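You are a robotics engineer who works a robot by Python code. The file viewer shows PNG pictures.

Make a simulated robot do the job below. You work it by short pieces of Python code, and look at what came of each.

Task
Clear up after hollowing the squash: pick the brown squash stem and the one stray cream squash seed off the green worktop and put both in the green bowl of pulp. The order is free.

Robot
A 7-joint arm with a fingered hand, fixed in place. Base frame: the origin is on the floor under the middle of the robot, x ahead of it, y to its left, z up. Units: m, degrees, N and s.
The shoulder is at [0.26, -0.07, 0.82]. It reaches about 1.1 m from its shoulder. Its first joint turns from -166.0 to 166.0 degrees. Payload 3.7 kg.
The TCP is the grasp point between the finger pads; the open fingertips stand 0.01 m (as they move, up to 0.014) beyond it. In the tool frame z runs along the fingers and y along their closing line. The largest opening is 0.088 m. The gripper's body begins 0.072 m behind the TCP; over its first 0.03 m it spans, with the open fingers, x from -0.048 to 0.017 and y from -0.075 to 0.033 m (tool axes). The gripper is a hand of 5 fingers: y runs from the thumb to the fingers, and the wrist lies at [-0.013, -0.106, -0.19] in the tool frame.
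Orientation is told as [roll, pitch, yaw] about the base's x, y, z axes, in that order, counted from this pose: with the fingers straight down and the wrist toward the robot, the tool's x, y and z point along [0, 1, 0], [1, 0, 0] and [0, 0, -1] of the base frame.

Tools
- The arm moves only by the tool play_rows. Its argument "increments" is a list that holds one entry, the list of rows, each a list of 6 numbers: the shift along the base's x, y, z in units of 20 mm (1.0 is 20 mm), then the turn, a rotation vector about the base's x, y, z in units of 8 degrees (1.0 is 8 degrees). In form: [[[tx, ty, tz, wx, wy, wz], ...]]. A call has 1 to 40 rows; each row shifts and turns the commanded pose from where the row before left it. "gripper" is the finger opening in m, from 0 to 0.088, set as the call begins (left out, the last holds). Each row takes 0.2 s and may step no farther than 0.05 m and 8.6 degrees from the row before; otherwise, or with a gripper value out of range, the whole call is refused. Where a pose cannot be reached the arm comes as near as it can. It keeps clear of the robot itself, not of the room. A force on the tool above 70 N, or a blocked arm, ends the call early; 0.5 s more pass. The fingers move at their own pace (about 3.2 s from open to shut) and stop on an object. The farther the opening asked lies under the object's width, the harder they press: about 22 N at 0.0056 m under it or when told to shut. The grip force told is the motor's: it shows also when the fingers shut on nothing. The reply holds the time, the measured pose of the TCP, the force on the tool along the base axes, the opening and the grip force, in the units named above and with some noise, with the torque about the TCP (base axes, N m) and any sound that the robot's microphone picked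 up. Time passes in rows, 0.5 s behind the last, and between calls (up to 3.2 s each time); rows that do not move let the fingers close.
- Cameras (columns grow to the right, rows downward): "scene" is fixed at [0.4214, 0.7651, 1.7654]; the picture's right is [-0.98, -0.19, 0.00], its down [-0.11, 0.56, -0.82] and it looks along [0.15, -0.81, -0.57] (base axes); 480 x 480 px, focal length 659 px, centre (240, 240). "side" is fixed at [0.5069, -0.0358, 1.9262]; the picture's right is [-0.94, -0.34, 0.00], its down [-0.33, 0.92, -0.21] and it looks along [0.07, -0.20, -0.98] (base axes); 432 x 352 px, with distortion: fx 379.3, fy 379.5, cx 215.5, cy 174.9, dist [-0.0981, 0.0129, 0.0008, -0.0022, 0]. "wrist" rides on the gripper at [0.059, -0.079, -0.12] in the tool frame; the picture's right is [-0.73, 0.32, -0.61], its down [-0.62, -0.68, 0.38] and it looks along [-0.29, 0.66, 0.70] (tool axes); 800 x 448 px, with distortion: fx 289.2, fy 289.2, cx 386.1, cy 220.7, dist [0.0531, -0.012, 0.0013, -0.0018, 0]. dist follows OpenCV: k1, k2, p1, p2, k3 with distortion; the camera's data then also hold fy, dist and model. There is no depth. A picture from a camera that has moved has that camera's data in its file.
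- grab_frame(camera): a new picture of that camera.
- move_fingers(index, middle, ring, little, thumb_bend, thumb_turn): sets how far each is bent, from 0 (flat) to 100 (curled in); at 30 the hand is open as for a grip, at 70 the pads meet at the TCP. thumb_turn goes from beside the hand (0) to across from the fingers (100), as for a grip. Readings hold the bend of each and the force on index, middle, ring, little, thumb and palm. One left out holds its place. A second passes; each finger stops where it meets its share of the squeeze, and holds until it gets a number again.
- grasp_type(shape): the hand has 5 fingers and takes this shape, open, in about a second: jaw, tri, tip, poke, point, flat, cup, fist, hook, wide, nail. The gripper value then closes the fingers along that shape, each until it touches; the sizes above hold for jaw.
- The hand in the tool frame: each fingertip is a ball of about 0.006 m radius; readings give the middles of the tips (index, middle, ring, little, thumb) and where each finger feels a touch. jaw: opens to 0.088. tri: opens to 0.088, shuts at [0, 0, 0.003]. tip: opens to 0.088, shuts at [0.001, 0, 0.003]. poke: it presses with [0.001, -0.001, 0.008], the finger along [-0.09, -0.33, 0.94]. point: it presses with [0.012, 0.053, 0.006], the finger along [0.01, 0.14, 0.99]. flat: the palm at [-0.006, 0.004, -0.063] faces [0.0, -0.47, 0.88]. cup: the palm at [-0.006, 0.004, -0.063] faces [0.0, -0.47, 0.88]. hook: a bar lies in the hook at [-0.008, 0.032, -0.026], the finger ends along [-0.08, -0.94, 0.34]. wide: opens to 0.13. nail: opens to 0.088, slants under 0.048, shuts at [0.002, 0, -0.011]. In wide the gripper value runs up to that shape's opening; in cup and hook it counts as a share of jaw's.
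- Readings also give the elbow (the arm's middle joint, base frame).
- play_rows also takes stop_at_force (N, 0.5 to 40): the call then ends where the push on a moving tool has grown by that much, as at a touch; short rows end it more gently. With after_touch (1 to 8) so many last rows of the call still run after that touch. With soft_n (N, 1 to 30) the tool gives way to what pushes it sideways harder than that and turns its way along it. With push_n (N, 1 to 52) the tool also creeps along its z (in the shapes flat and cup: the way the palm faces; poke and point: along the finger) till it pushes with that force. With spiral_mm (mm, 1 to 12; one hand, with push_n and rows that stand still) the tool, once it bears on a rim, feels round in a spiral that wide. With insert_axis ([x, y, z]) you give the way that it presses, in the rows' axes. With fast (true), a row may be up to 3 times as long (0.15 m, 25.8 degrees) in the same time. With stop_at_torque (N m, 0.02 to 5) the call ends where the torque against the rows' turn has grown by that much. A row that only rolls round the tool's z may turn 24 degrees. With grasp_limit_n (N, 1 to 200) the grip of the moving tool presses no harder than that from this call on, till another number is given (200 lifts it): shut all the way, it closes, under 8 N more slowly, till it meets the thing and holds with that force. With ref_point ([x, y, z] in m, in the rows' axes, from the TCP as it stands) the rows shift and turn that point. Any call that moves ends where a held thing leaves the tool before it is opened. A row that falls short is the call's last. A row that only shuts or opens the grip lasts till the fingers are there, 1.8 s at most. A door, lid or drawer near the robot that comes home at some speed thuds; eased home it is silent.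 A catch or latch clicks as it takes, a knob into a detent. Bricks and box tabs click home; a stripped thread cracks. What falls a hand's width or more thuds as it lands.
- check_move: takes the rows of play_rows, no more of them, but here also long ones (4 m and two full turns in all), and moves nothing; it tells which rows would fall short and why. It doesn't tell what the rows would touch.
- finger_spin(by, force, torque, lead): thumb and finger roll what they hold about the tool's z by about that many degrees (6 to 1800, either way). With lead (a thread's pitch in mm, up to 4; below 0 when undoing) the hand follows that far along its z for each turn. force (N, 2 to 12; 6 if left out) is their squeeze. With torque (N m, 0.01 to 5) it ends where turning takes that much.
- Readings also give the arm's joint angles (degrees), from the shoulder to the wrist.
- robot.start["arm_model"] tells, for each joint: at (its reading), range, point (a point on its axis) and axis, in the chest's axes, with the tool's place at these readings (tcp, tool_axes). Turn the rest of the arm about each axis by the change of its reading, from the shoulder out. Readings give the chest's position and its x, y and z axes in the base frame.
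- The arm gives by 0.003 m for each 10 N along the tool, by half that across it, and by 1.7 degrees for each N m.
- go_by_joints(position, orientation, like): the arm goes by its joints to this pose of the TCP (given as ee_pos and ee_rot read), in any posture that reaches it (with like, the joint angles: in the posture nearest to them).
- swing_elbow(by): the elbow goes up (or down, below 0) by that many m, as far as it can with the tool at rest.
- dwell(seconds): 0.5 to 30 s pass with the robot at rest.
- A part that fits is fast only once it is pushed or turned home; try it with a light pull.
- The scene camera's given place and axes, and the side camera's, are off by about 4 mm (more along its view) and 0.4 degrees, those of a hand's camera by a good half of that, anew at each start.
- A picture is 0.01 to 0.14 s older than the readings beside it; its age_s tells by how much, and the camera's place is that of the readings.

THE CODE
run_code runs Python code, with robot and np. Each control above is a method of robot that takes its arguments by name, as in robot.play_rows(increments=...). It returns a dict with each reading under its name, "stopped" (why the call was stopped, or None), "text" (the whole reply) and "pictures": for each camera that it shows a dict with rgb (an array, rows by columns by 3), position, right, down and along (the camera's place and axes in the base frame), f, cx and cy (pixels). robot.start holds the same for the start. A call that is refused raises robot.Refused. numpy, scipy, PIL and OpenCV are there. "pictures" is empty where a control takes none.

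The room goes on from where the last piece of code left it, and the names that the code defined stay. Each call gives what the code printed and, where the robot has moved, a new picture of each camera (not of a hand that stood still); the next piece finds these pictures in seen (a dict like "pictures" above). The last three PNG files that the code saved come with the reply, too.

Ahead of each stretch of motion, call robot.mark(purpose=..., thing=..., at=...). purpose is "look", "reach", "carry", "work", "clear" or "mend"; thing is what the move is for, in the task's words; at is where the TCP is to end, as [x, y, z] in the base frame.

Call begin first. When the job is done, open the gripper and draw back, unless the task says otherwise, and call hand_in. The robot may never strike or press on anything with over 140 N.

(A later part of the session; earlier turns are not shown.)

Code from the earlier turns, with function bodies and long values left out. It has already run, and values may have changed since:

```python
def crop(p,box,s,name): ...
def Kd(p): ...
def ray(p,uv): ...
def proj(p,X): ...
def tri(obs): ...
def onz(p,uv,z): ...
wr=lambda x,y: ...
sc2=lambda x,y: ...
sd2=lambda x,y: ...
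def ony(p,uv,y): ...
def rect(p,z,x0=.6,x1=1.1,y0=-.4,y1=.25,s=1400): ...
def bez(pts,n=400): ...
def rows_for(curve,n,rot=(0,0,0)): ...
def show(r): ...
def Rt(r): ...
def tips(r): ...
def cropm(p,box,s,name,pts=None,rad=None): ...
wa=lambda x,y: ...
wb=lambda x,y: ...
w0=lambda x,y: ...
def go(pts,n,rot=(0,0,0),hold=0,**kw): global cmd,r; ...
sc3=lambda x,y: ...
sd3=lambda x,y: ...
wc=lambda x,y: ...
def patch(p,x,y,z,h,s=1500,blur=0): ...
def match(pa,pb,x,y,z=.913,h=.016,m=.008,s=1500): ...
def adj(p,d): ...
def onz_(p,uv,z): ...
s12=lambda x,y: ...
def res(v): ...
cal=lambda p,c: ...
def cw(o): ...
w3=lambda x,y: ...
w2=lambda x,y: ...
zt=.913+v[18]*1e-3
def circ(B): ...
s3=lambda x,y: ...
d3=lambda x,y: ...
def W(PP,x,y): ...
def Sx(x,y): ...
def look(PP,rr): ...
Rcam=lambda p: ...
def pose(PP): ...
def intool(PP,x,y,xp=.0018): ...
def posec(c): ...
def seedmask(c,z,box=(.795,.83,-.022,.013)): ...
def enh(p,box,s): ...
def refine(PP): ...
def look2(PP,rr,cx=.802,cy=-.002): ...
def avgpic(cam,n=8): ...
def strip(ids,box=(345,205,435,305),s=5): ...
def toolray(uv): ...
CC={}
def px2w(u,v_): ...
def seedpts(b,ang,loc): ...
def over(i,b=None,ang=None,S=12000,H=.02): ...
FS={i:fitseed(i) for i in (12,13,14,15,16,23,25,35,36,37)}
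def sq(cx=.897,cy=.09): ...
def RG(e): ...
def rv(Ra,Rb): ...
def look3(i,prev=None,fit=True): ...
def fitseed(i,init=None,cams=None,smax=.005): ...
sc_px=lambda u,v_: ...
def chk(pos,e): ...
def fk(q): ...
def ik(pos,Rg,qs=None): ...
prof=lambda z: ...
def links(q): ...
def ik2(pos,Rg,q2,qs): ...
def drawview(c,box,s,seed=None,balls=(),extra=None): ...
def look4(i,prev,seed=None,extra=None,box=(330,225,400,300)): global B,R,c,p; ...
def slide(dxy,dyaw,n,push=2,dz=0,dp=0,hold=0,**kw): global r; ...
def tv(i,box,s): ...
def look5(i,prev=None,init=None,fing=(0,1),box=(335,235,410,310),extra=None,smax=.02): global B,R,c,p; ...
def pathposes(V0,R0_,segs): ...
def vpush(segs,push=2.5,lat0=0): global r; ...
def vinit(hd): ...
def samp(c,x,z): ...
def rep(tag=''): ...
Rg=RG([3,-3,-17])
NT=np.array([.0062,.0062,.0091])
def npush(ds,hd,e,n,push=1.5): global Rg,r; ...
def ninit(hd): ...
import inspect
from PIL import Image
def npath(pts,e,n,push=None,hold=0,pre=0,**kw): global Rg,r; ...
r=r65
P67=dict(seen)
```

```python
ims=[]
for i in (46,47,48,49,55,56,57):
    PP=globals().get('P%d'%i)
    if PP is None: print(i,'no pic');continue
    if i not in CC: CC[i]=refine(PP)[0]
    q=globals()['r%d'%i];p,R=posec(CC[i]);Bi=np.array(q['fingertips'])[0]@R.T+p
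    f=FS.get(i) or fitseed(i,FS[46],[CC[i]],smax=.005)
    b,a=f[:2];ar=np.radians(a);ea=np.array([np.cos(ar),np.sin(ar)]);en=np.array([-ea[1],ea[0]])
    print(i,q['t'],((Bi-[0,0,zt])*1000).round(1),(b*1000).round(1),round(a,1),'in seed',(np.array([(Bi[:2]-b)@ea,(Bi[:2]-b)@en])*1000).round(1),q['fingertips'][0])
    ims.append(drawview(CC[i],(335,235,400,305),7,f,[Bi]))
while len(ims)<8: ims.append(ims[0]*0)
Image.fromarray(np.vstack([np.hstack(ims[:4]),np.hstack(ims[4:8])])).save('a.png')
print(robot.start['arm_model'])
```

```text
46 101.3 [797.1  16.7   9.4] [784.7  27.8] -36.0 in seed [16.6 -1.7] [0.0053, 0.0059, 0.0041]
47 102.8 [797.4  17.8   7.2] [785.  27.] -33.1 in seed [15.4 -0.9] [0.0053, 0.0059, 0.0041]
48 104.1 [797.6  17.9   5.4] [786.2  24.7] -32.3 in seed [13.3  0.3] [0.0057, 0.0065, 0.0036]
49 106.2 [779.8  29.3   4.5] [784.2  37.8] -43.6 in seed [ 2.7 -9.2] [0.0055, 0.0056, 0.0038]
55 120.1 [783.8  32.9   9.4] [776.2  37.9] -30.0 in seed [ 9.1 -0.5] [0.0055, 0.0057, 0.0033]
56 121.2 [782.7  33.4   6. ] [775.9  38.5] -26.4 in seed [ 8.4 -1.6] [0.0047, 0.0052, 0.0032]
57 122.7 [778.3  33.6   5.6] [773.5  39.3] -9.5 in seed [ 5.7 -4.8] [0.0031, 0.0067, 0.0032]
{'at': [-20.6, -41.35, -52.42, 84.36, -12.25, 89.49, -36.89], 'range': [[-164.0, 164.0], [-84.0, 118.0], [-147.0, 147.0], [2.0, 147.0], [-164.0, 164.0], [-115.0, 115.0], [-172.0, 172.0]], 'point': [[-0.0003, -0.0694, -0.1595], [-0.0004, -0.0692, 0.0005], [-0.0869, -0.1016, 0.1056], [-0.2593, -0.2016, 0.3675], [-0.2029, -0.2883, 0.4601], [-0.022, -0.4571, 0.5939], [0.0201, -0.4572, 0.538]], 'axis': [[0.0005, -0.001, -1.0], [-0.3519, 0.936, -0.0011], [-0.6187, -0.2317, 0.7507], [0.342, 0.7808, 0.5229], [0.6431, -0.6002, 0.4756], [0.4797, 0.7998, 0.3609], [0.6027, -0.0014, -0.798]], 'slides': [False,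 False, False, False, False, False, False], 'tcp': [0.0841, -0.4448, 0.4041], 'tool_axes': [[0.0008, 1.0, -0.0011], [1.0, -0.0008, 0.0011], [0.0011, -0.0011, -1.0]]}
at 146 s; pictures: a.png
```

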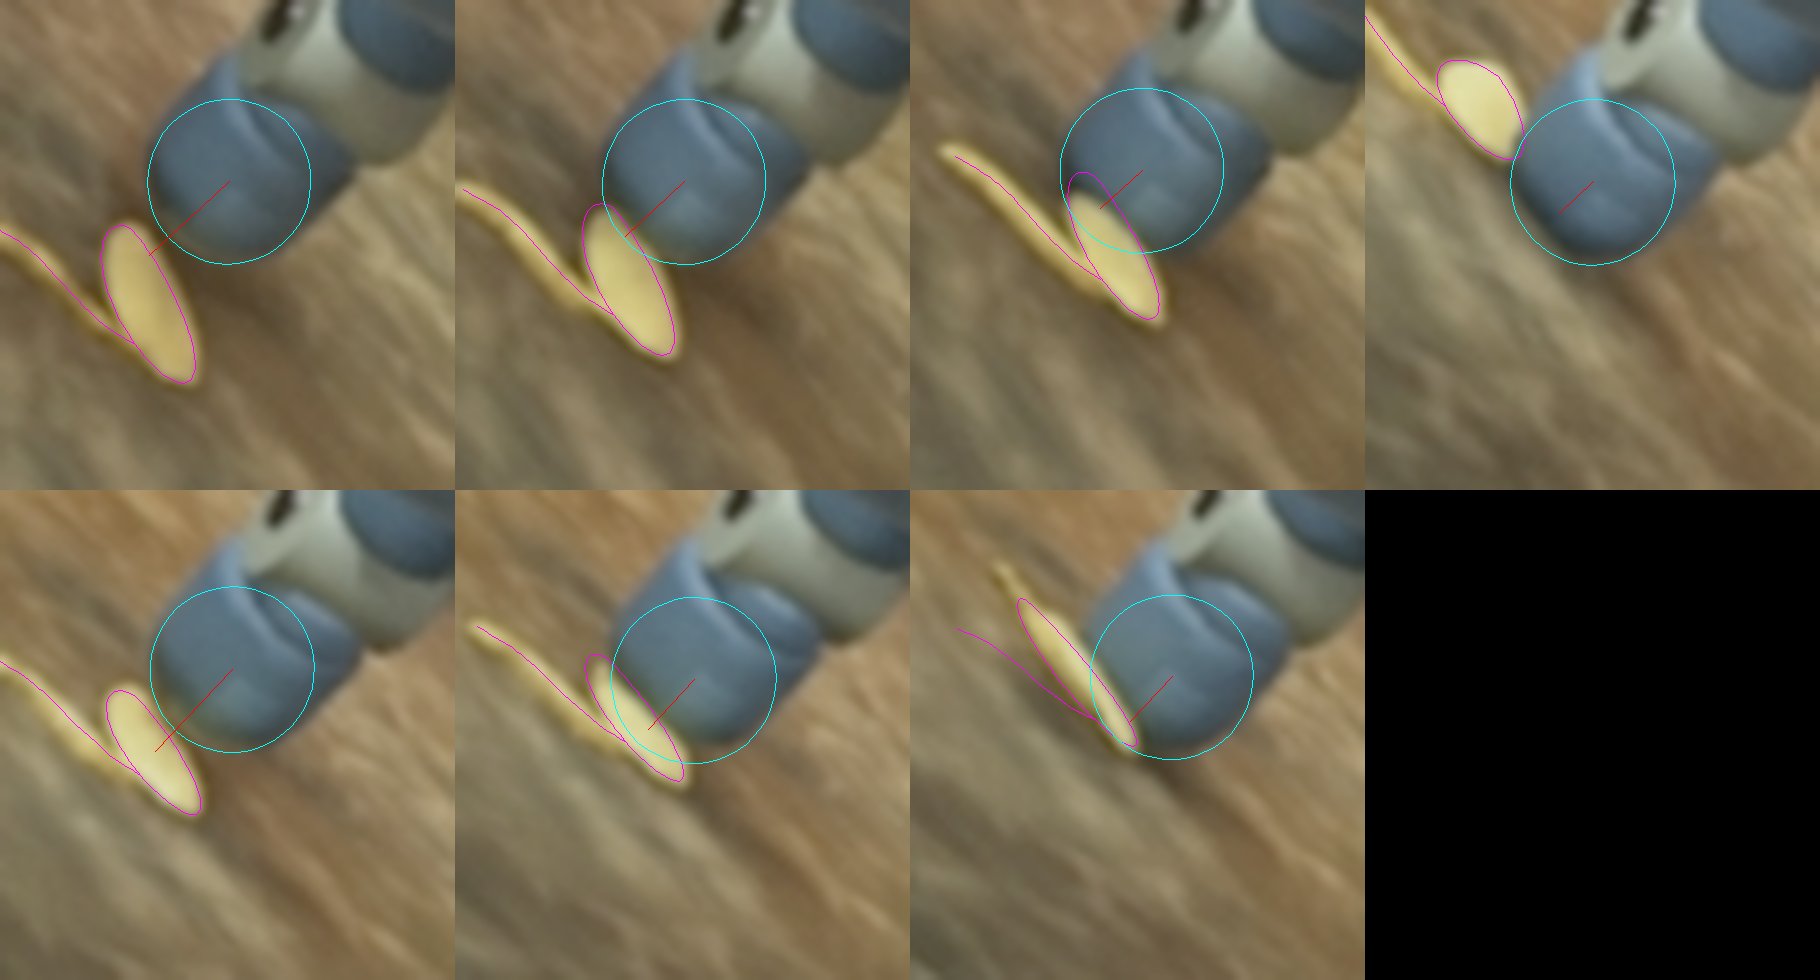

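```python
ims=[];ims2=[]
sel=[i for i in (9,10,11,16,17,24,27,33,34,37) if globals().get('P%d'%i) is not None]
for i in sel:
    q=globals()['r%d'%i];PP=globals()['P%d'%i]
    print(i,q['shape'],q['width'],q['ee_rot'],q['ee_pos'],q['bend'],(np.array(q['fingertips'])[[0,4]]*1000).tolist())
    ims.append(enh(PP['wrist'],(335,235,410,310),6))
    s=cal(PP['scene'],'scene');u=proj(s,np.array(q['ee_pos'])+[0,0,.012])[0].round().astype(int)
    ims2.append(enh(s,(u[0]-22,u[1]-25,u[0]+23,u[1]+20),10))
ims=ims[-8:];ims2=ims2[-8:]
Image.fromarray(np.vstack([np.hstack(ims[:4]),np.hstack(ims[4:8])])).save('a.png')
Image.fromarray(np.vstack([np.hstack(ims2[:4]),np.hstack(ims2[4:8])])).save('b.png')
Image.fromarray(enh(P67['wrist'],(105,0,325,165),5)).save('c.png')
```

```text
9 nail 0.0002 [0.2, -0.1, 5.2] [0.8112, -0.0077, 0.9049] [77.0, 100.0, 100.0, 100.0, 50.0, 100.0] [[5.5, 0.6, -10.4], [2.1, -8.0, -12.9]]
10 nail 0.0002 [0.1, 0.0, 5.2] [0.8101, -0.0078, 0.9108] [77.0, 100.0, 100.0, 100.0, 50.0, 100.0] [[3.4, 1.1, -10.9], [2.1, -8.0, -12.9]]
11 nail 0.0131 [0.0, -2.0, 16.4] [0.8031, -0.0014, 0.9109] [72.0, 93.0, 95.0, 96.0, 50.0, 100.0] [[1.8, 13.6, -9.9], [1.2, -13.0, -12.6]]
16 nail 0.0023 [-0.1, -1.2, 16.8] [0.8021, -0.0037, 0.9122] [74.0, 93.0, 95.0, 97.0, 52.0, 100.0] [[2.8, 7.0, -9.700000000000001], [2.3, -8.200000000000001, -11.2]]
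17 nail 0.0087 [-28.1, -3.8, 26.1] [0.8053, -0.0097, 0.9128] [73.0, 93.0, 95.0, 97.0, 50.0, 100.0] [[2.9, 11.0, -10.200000000000001], [2.1, -12.9, -11.0]]
24 nail 0.0033 [-27.9, -5.9, 25.9] [0.8049, -0.0076, 0.9131] [75.0, 93.0, 95.0, 96.0, 51.0, 100.0] [[2.5, 7.7, -9.6], [2.9, -7.2, -11.799999999999999]]
27 nail 0.0084 [-36.0, -4.7, 24.9] [0.8012, 0.0072, 0.9125] [73.0, 93.0, 95.0, 96.0, 50.0, 100.0] [[2.1, 11.299999999999999, -10.200000000000001], [1.6, -10.6, -10.9]]
33 nail 0.0 [-35.9, -4.8, 24.9] [0.7997, 0.0051, 0.9133] [75.0, 93.0, 96.0, 97.0, 57.0, 100.0] [[4.6, 4.4, -9.4], [2.6, -5.0, -11.9]]
34 nail 0.0078 [-35.0, -3.3, 37.0] [0.8039, 0.0054, 0.9139] [73.0, 93.0, 95.0, 96.0, 50.0, 100.0] [[1.7, 9.9, -10.0], [3.0, -10.6, -12.7]]
37 nail 0.0 [-35.1, -3.3, 36.8] [0.8046, 0.0065, 0.9121] [75.0, 94.0, 96.0, 97.0, 55.0, 100.0] [[3.0, 5.3, -10.0], [2.4, -4.8999999999999995, -11.5]]
at 146 s; pictures: a.png, b.png, c.png
```

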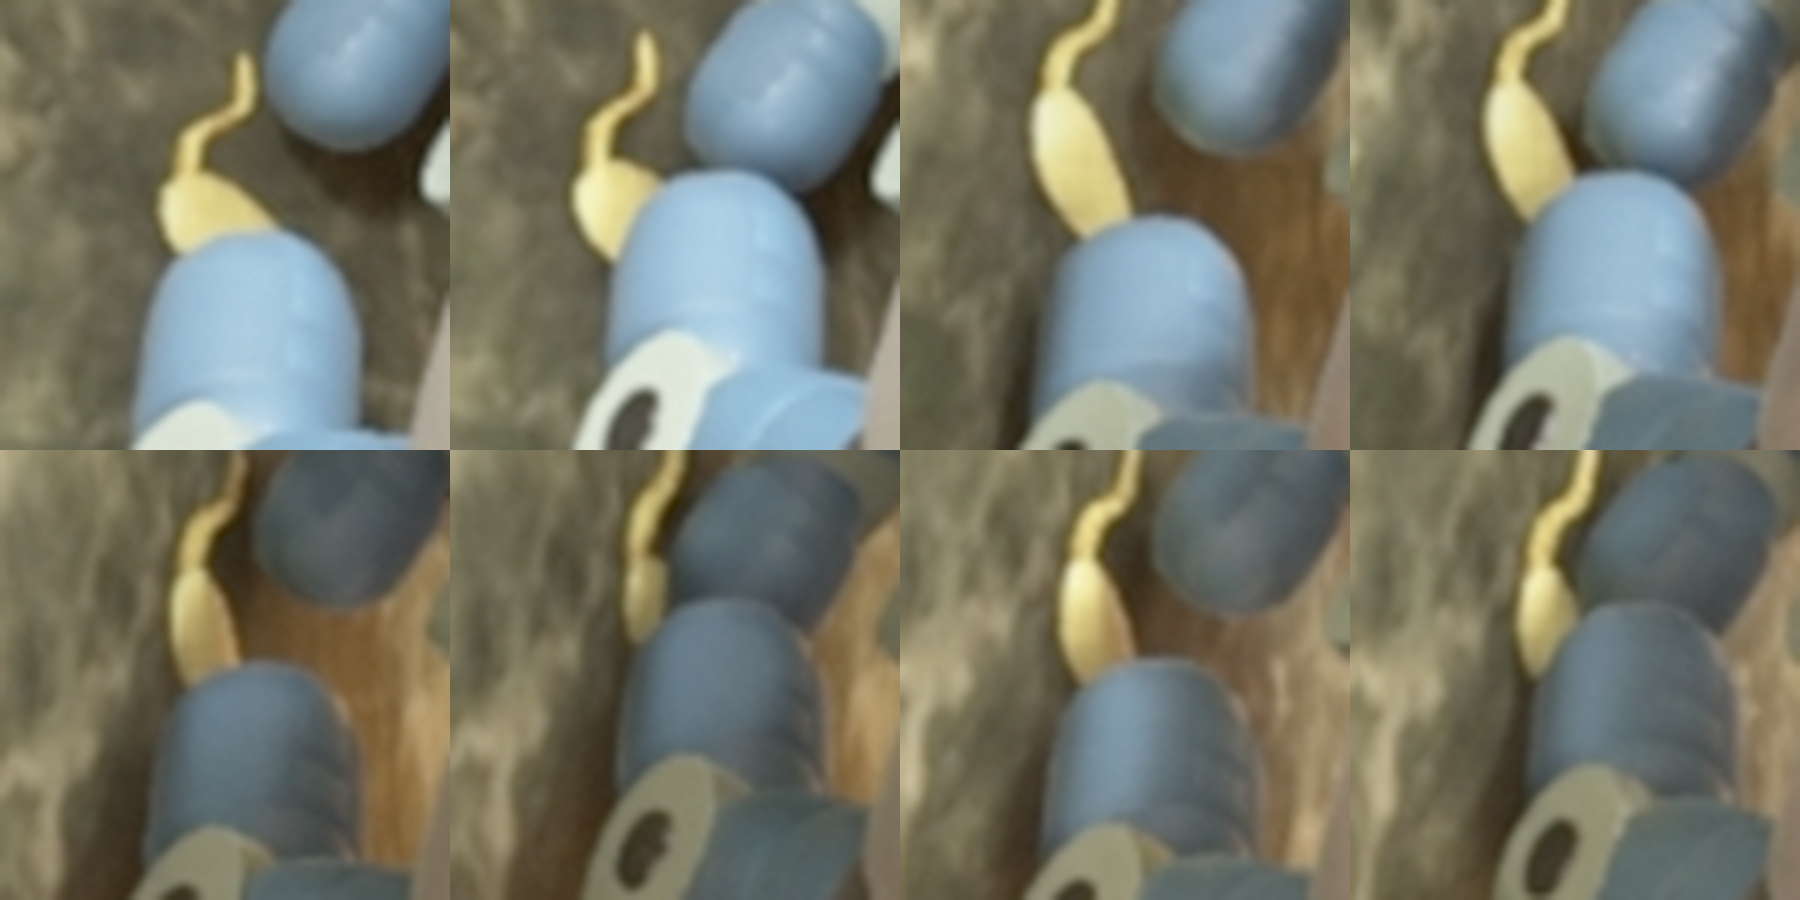

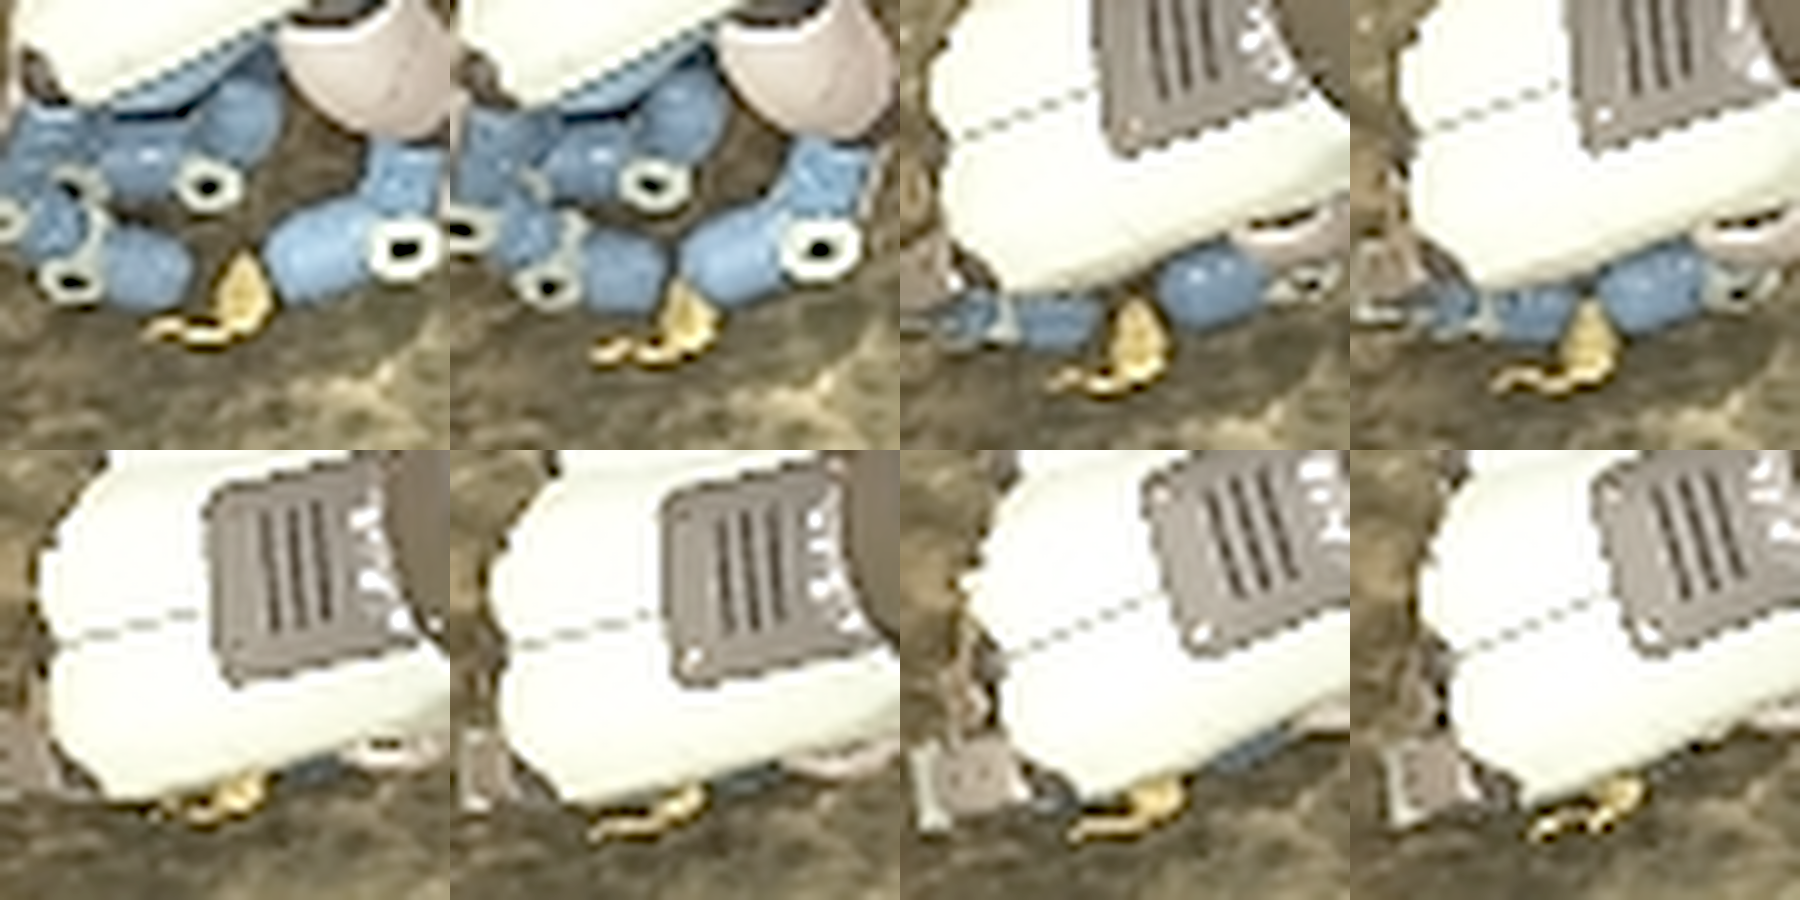

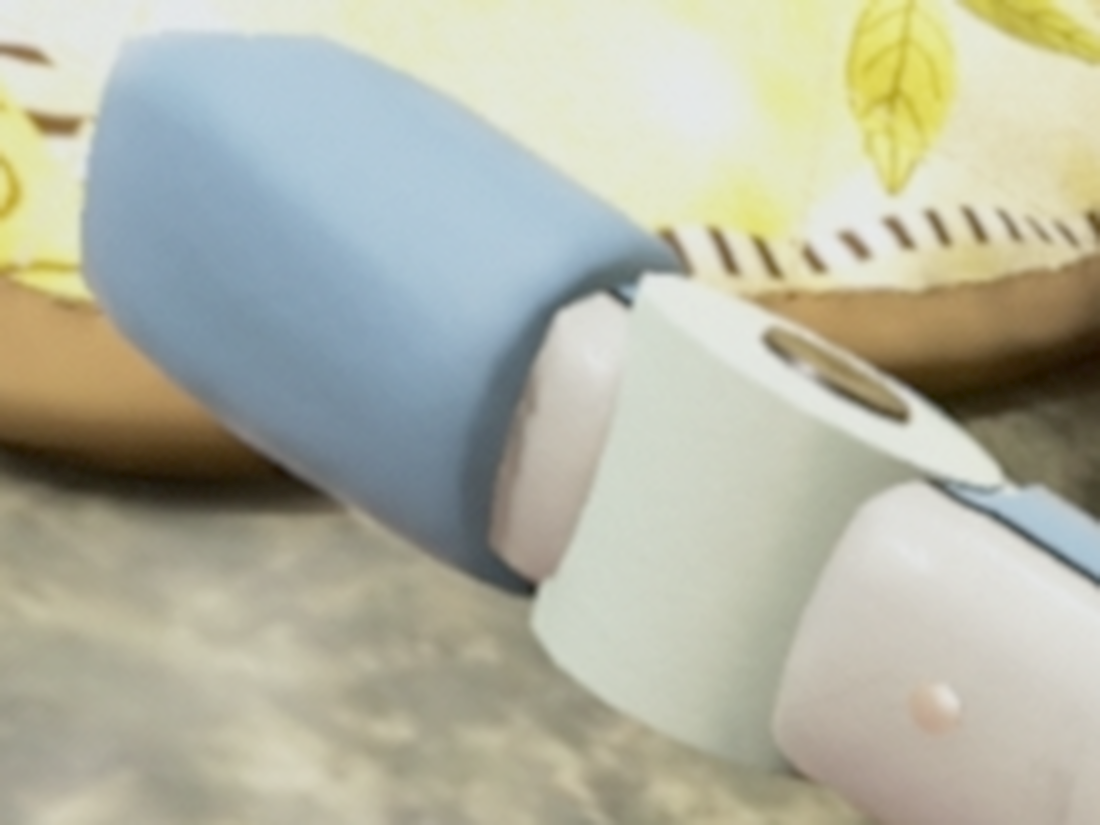

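```python
robot.mark(purpose='work',thing='squash seed',at=[0.730,0.064,0.919])
npath([(-.3,5,0),(-3.3,9.5,0)],[.8,2,2],5,push=1.5);r68=r
```

```text
147.7 None [0.7651, 0.0575, 0.9191] [0.7, 2.2, 2.1] F [0.1, -1.1, 1.9] ff [2.3, 0.0, 0.1, 0.1, 0.1, 0.1] nail [7.707e+02 6.400e+01 2.000e-01]
at 148 s; pictures: scene, wrist, side
```

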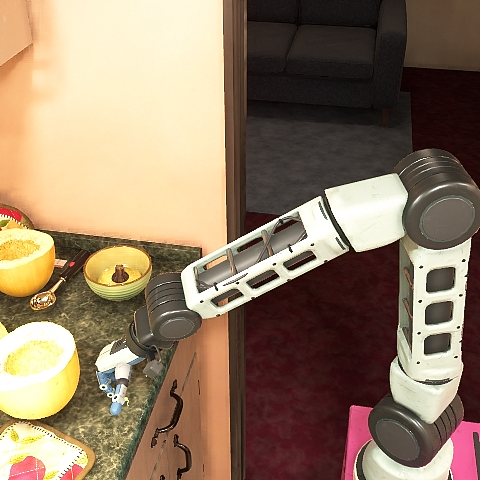

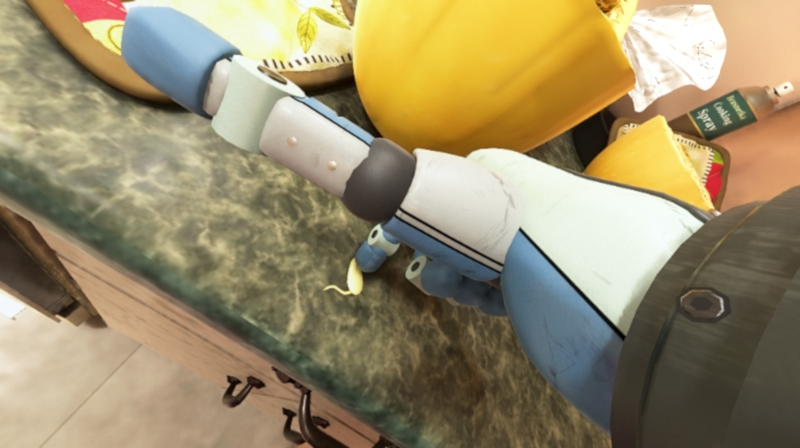

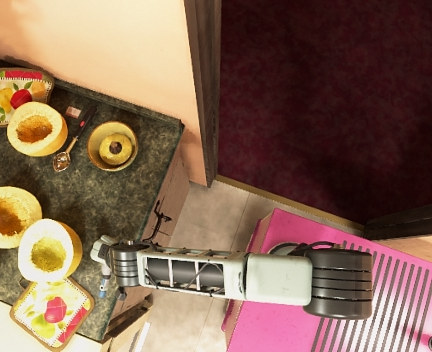

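```python
P68=dict(seen);look5(68,67,(np.array([.753,.0605]),35),fing=(0,),box=(315,240,390,315))
```

```text
pnp 73 0.12 [0.2 2.  0.9]
balls [[769.6, 65.0, 9.0]]
touch 0 [ 0.8 -2.  -7.7] [770.4, 62.9, 1.3]
seed [0.7541 0.0605] 31.3 balls in seed frame [[15.6, -4.3]]
at 148 s; pictures: a.png, b.png
```

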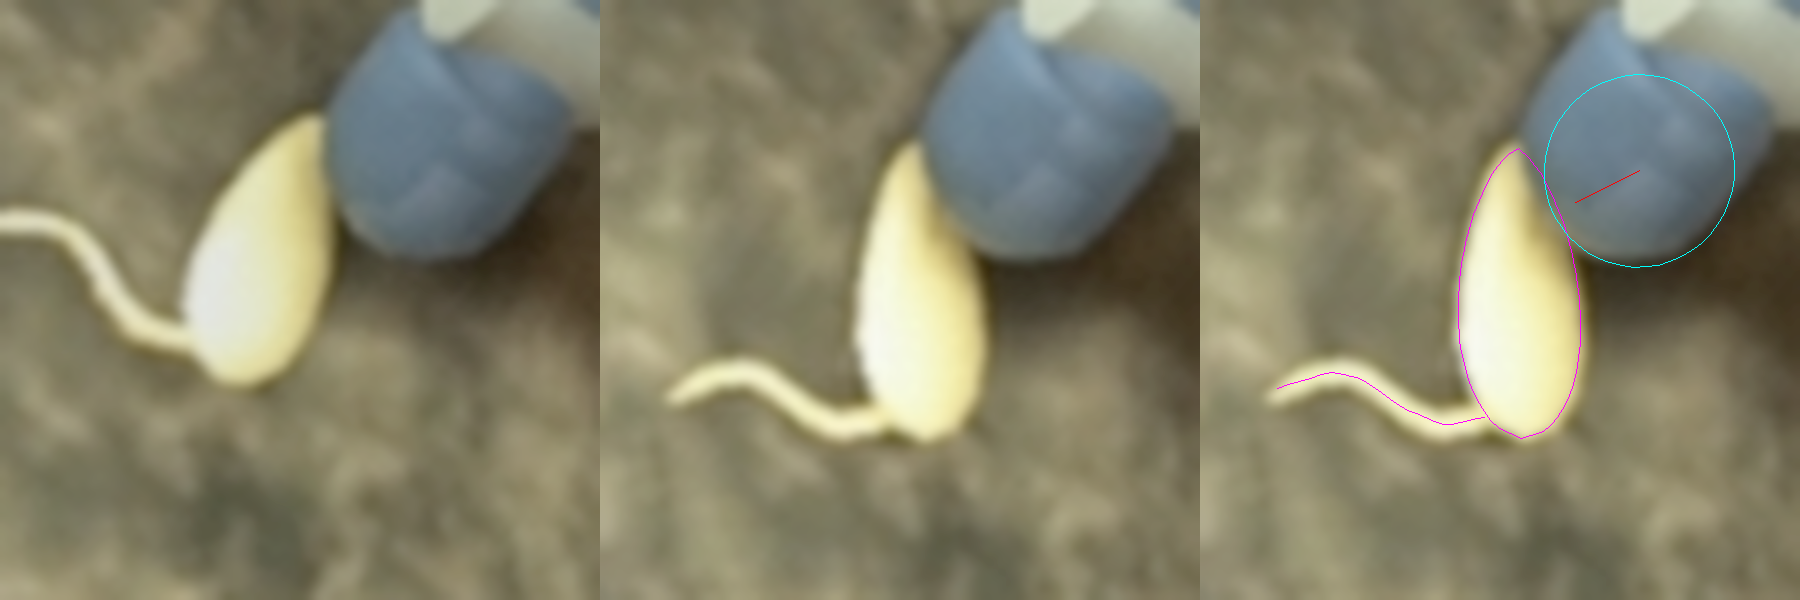

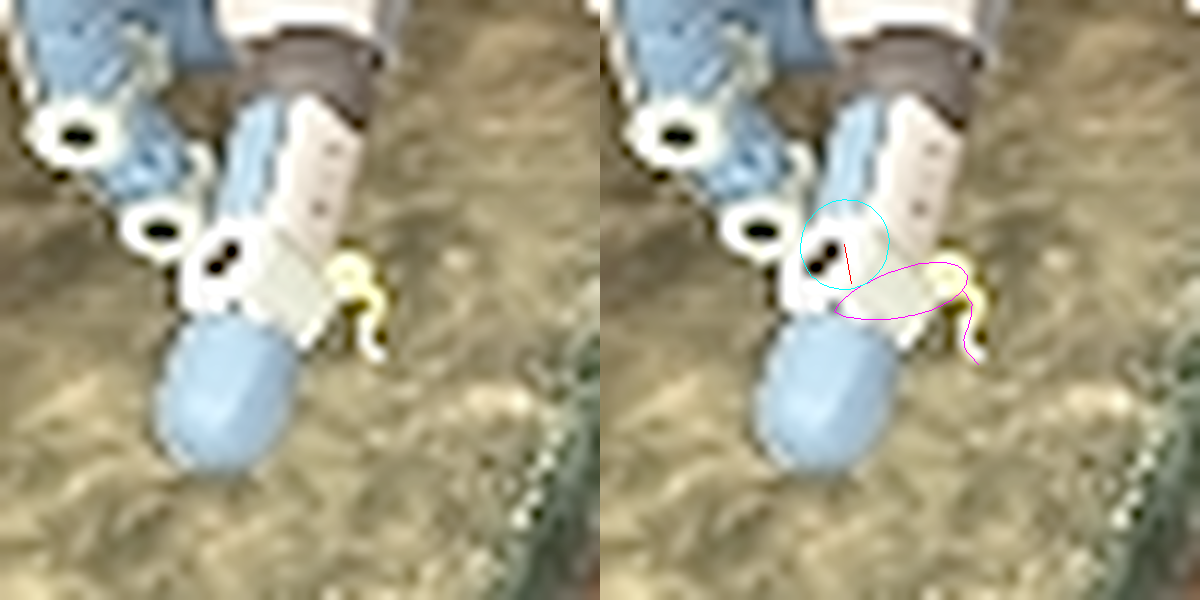

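```python
npath([(-3.5,4.8,0),(-8.5,7.3,0),(-16,7.3,0)],[.8,2,2],7,push=1.5);r69=r
```

```text
149.6 None [0.7494, 0.0663, 0.9195] [0.8, 2.0, 2.2] F [0.2, -0.5, 1.0] ff [0.9, 0.0, 0.1, 0.0, 0.0, 0.0] nail [7.55e+02 7.28e+01 7.00e-01]
at 150 s; pictures: scene, wrist, side
```

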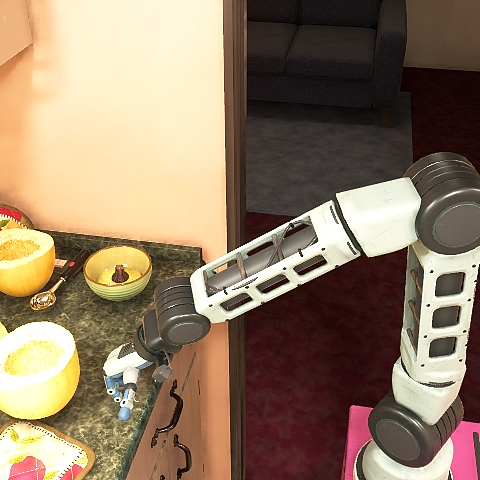

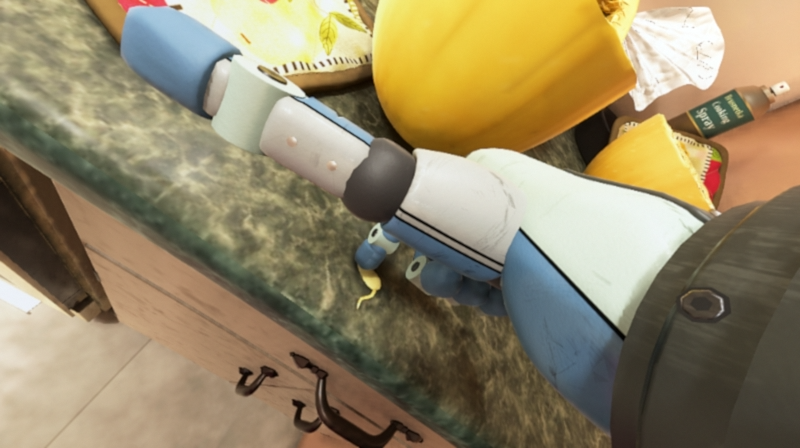

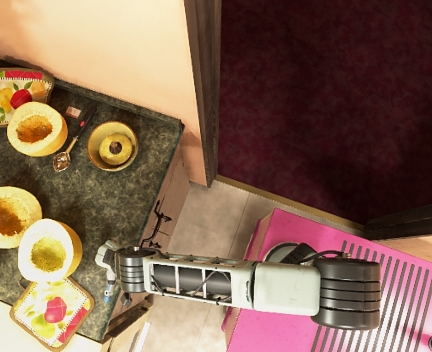

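```python
P69=dict(seen);look5(69,68,(np.array([.748,.061]),72),fing=(0,),box=(325,245,400,320))
```

```text
pnp 67 0.11 [-0.2  0.2  0.9]
balls [[754.9, 74.4, 9.0]]
touch 0 [ 1.2 -4.2 -7.6] [756.0, 70.2, 1.4]
seed [0.7491 0.0566] 73.2 balls in seed frame [[18.7, -0.4]]
at 150 s; pictures: a.png, b.png
```

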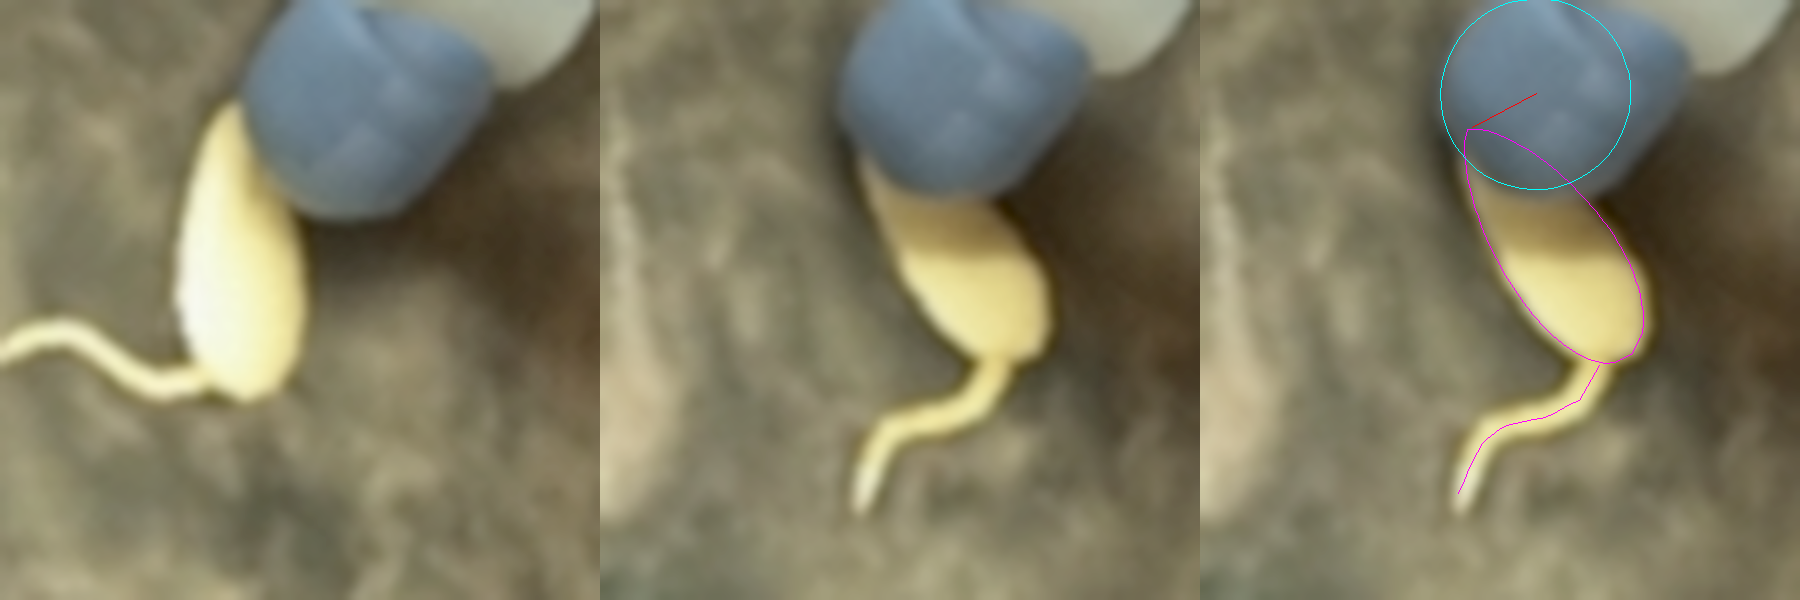

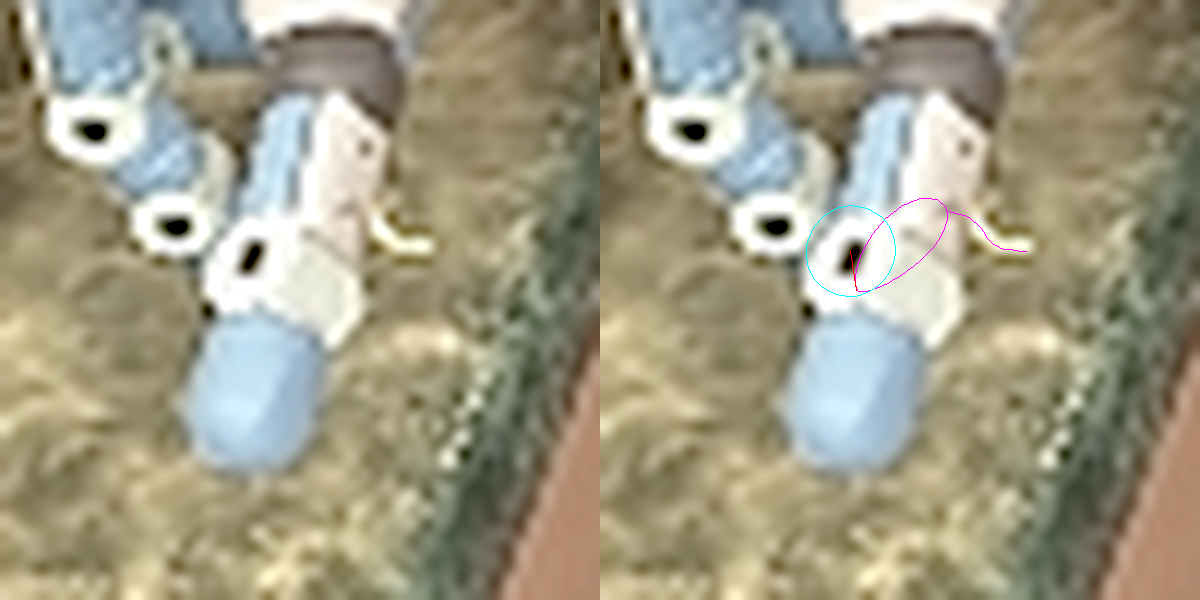

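```python
npath([(-1,-5,0),(-4,-9,0),(-10,-9.3,0)],[.8,1,0],6,push=1.5);r70=r
```

```text
150.9 None [0.7403, 0.0574, 0.9185] [0.8, 1.2, 0.5] F [0.4, 0.8, 3.8] ff [3.4, 0.0, 0.0, 0.1, 0.0, 0.1] nail [ 7.463e+02  6.380e+01 -3.000e-01]
at 151 s; pictures: scene, wrist, side
```

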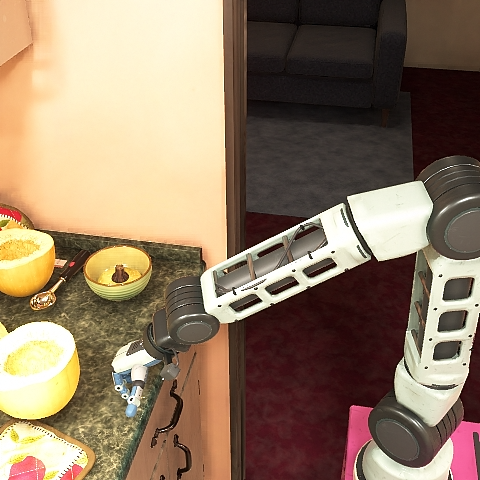

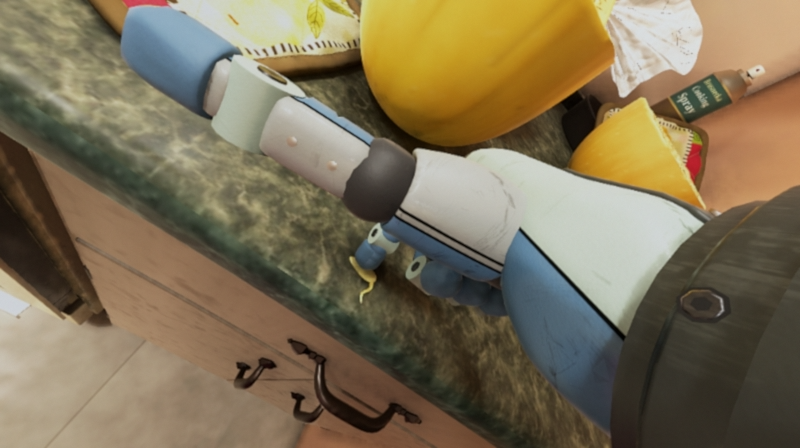

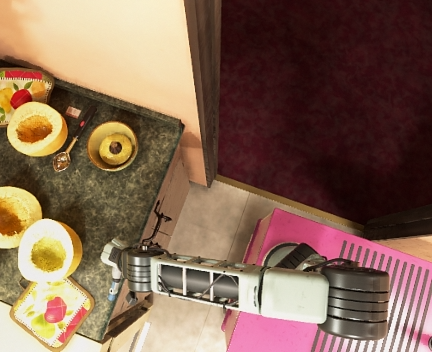

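```python
P70=dict(seen);look5(70,69,(np.array([.741,.055]),85),fing=(0,),box=(325,245,400,320))
```

```text
pnp 55 0.13 [-0.7  0.3  1.5]
balls [[745.5, 65.4, 8.7]]
touch 0 [ 1.6 -5.2 -7.3] [747.1, 60.2, 1.4]
seed [0.7428 0.0521] 87.8 balls in seed frame [[13.4, -2.1]]
at 151 s; pictures: a.png, b.png
```

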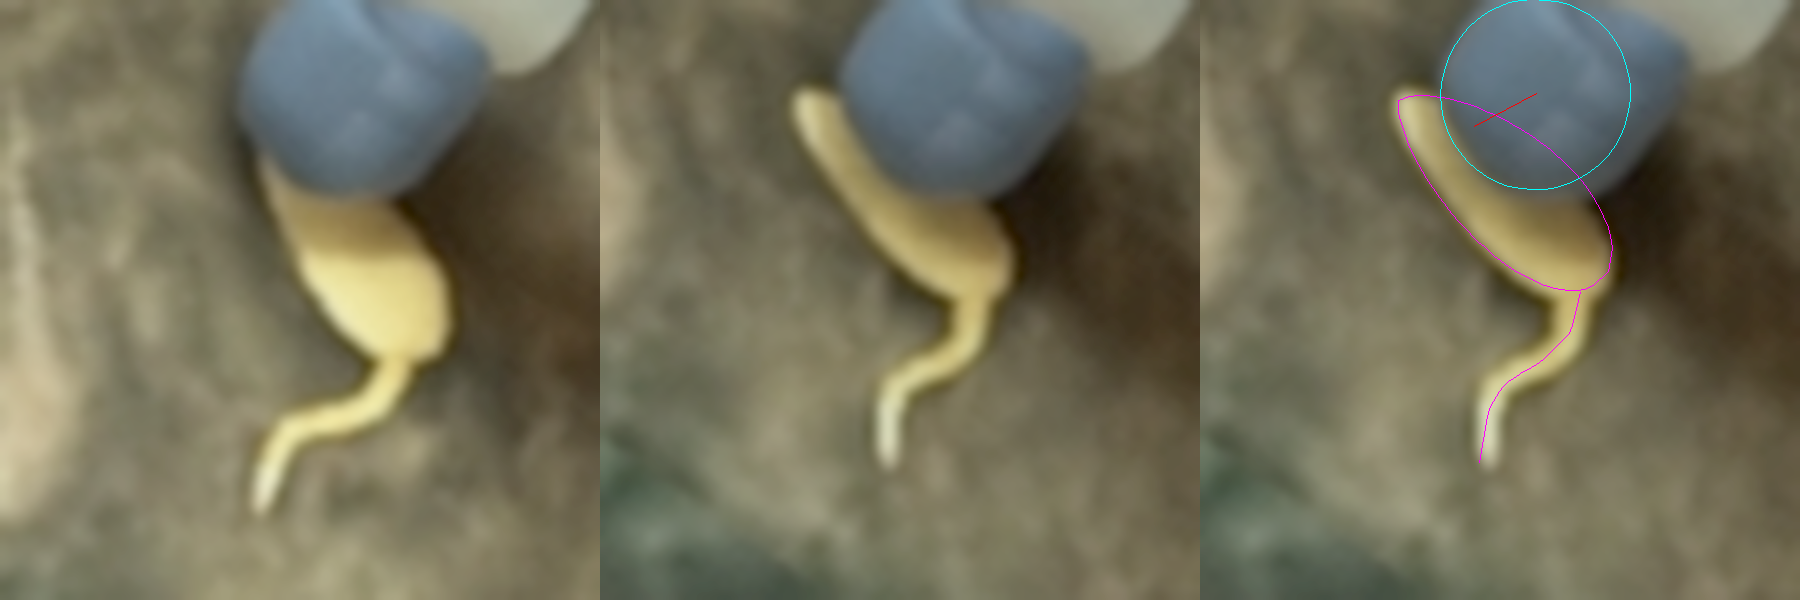

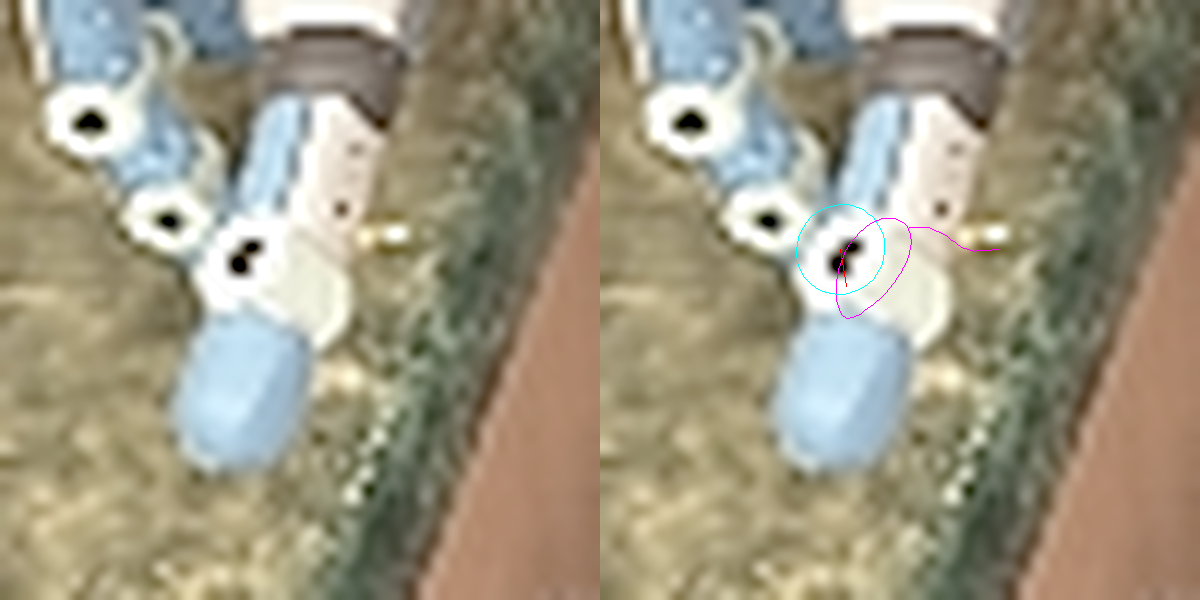

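```python
Rn=RG([.8,-1,-4])
pa=bez([np.zeros(3)]+[np.array(q)/1000 for q in [(2.5,-2,0),(1.5,-5.5,0),(-1,-5.5,0)]])
rows=rows_for(pa,3,rv(Rg,Rn))+rows_for(bez([np.zeros(3),np.array([-.0095,0,0])]),5,(0,0,0));Rg=Rn
r=robot.play_rows(increments=[rows],push_n=1.5,insert_axis=[0,0,-1],ref_point=(Rt(r)@NT).round(4).tolist());r71=r
print(r['t'],r['stopped'],r['ee_pos'],r['ee_rot'],r['ft_force'])
```

```text
153.0 None [0.7278, 0.0523, 0.9182] [0.9, -1.0, -3.6] [0.9, 0.9, 2.5]
at 153 s; pictures: scene, wrist, side
```

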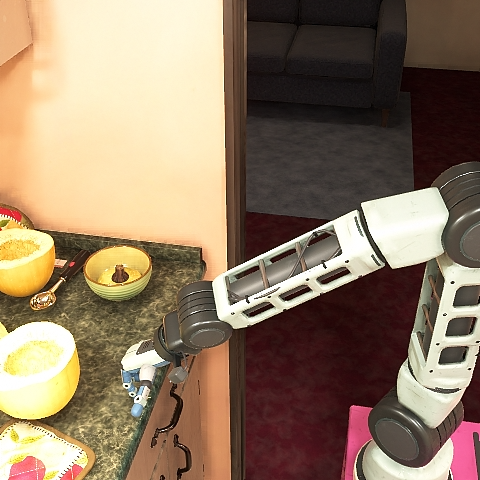

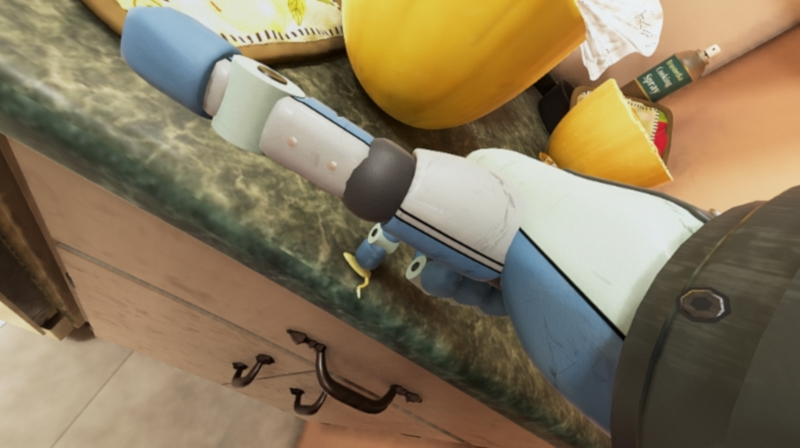

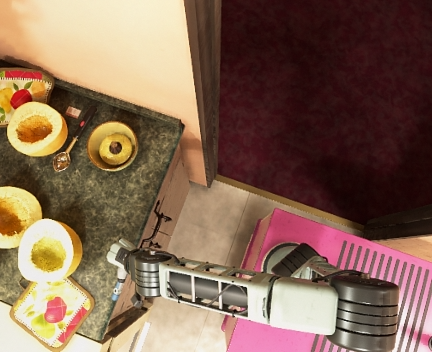

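```python
edge=[[[.7268,.03,zt],[.7268,.09,zt]]]
P71=dict(seen);look5(71,70,(np.array([.7325,.052]),90),fing=(0,),box=(325,245,400,320),extra=edge)
for e in ([0,-25,0],[0,-30,0],[0,-34,0],[0,-34,-6],[-6,-34,0]):
    rows=[list((np.array([.733,.058,.905])-r['ee_pos'])/.02)+list(np.array(rv(Rg,RG(e)))/8)]
    print(e,robot.check_move(increments=[rows])['text'][:300])
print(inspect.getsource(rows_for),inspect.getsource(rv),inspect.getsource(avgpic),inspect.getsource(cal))
```

```text
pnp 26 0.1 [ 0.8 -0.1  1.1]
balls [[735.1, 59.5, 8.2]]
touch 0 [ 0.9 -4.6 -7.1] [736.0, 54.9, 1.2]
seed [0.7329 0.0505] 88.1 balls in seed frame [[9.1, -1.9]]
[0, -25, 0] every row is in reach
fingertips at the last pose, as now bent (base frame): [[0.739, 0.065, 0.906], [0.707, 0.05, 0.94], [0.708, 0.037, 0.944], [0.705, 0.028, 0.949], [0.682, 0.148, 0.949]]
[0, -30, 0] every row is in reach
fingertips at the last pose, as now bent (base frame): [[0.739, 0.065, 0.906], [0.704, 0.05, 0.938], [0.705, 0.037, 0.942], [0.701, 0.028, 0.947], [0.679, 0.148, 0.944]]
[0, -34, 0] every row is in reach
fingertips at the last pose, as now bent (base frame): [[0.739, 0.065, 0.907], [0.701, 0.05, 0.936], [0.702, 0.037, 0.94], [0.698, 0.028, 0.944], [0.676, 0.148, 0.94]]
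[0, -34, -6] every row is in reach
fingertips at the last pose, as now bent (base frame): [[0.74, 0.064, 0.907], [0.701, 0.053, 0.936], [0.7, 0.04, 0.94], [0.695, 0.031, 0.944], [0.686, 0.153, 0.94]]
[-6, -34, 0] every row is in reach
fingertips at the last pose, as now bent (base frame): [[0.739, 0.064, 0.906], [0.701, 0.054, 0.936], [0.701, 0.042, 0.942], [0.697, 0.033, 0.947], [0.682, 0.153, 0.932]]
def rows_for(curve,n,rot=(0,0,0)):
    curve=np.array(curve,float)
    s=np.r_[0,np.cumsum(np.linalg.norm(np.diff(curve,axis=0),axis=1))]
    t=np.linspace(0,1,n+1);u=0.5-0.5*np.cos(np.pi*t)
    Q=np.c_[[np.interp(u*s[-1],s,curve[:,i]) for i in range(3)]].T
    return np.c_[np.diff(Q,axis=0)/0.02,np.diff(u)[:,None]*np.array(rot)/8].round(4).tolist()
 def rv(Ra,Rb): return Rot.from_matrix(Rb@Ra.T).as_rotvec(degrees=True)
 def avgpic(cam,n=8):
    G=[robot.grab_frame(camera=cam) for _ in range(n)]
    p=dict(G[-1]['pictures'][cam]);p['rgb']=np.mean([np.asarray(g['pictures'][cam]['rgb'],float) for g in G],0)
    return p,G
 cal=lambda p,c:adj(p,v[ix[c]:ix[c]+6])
at 153 s; pictures: scene, wrist, side, a.png, b.png
```

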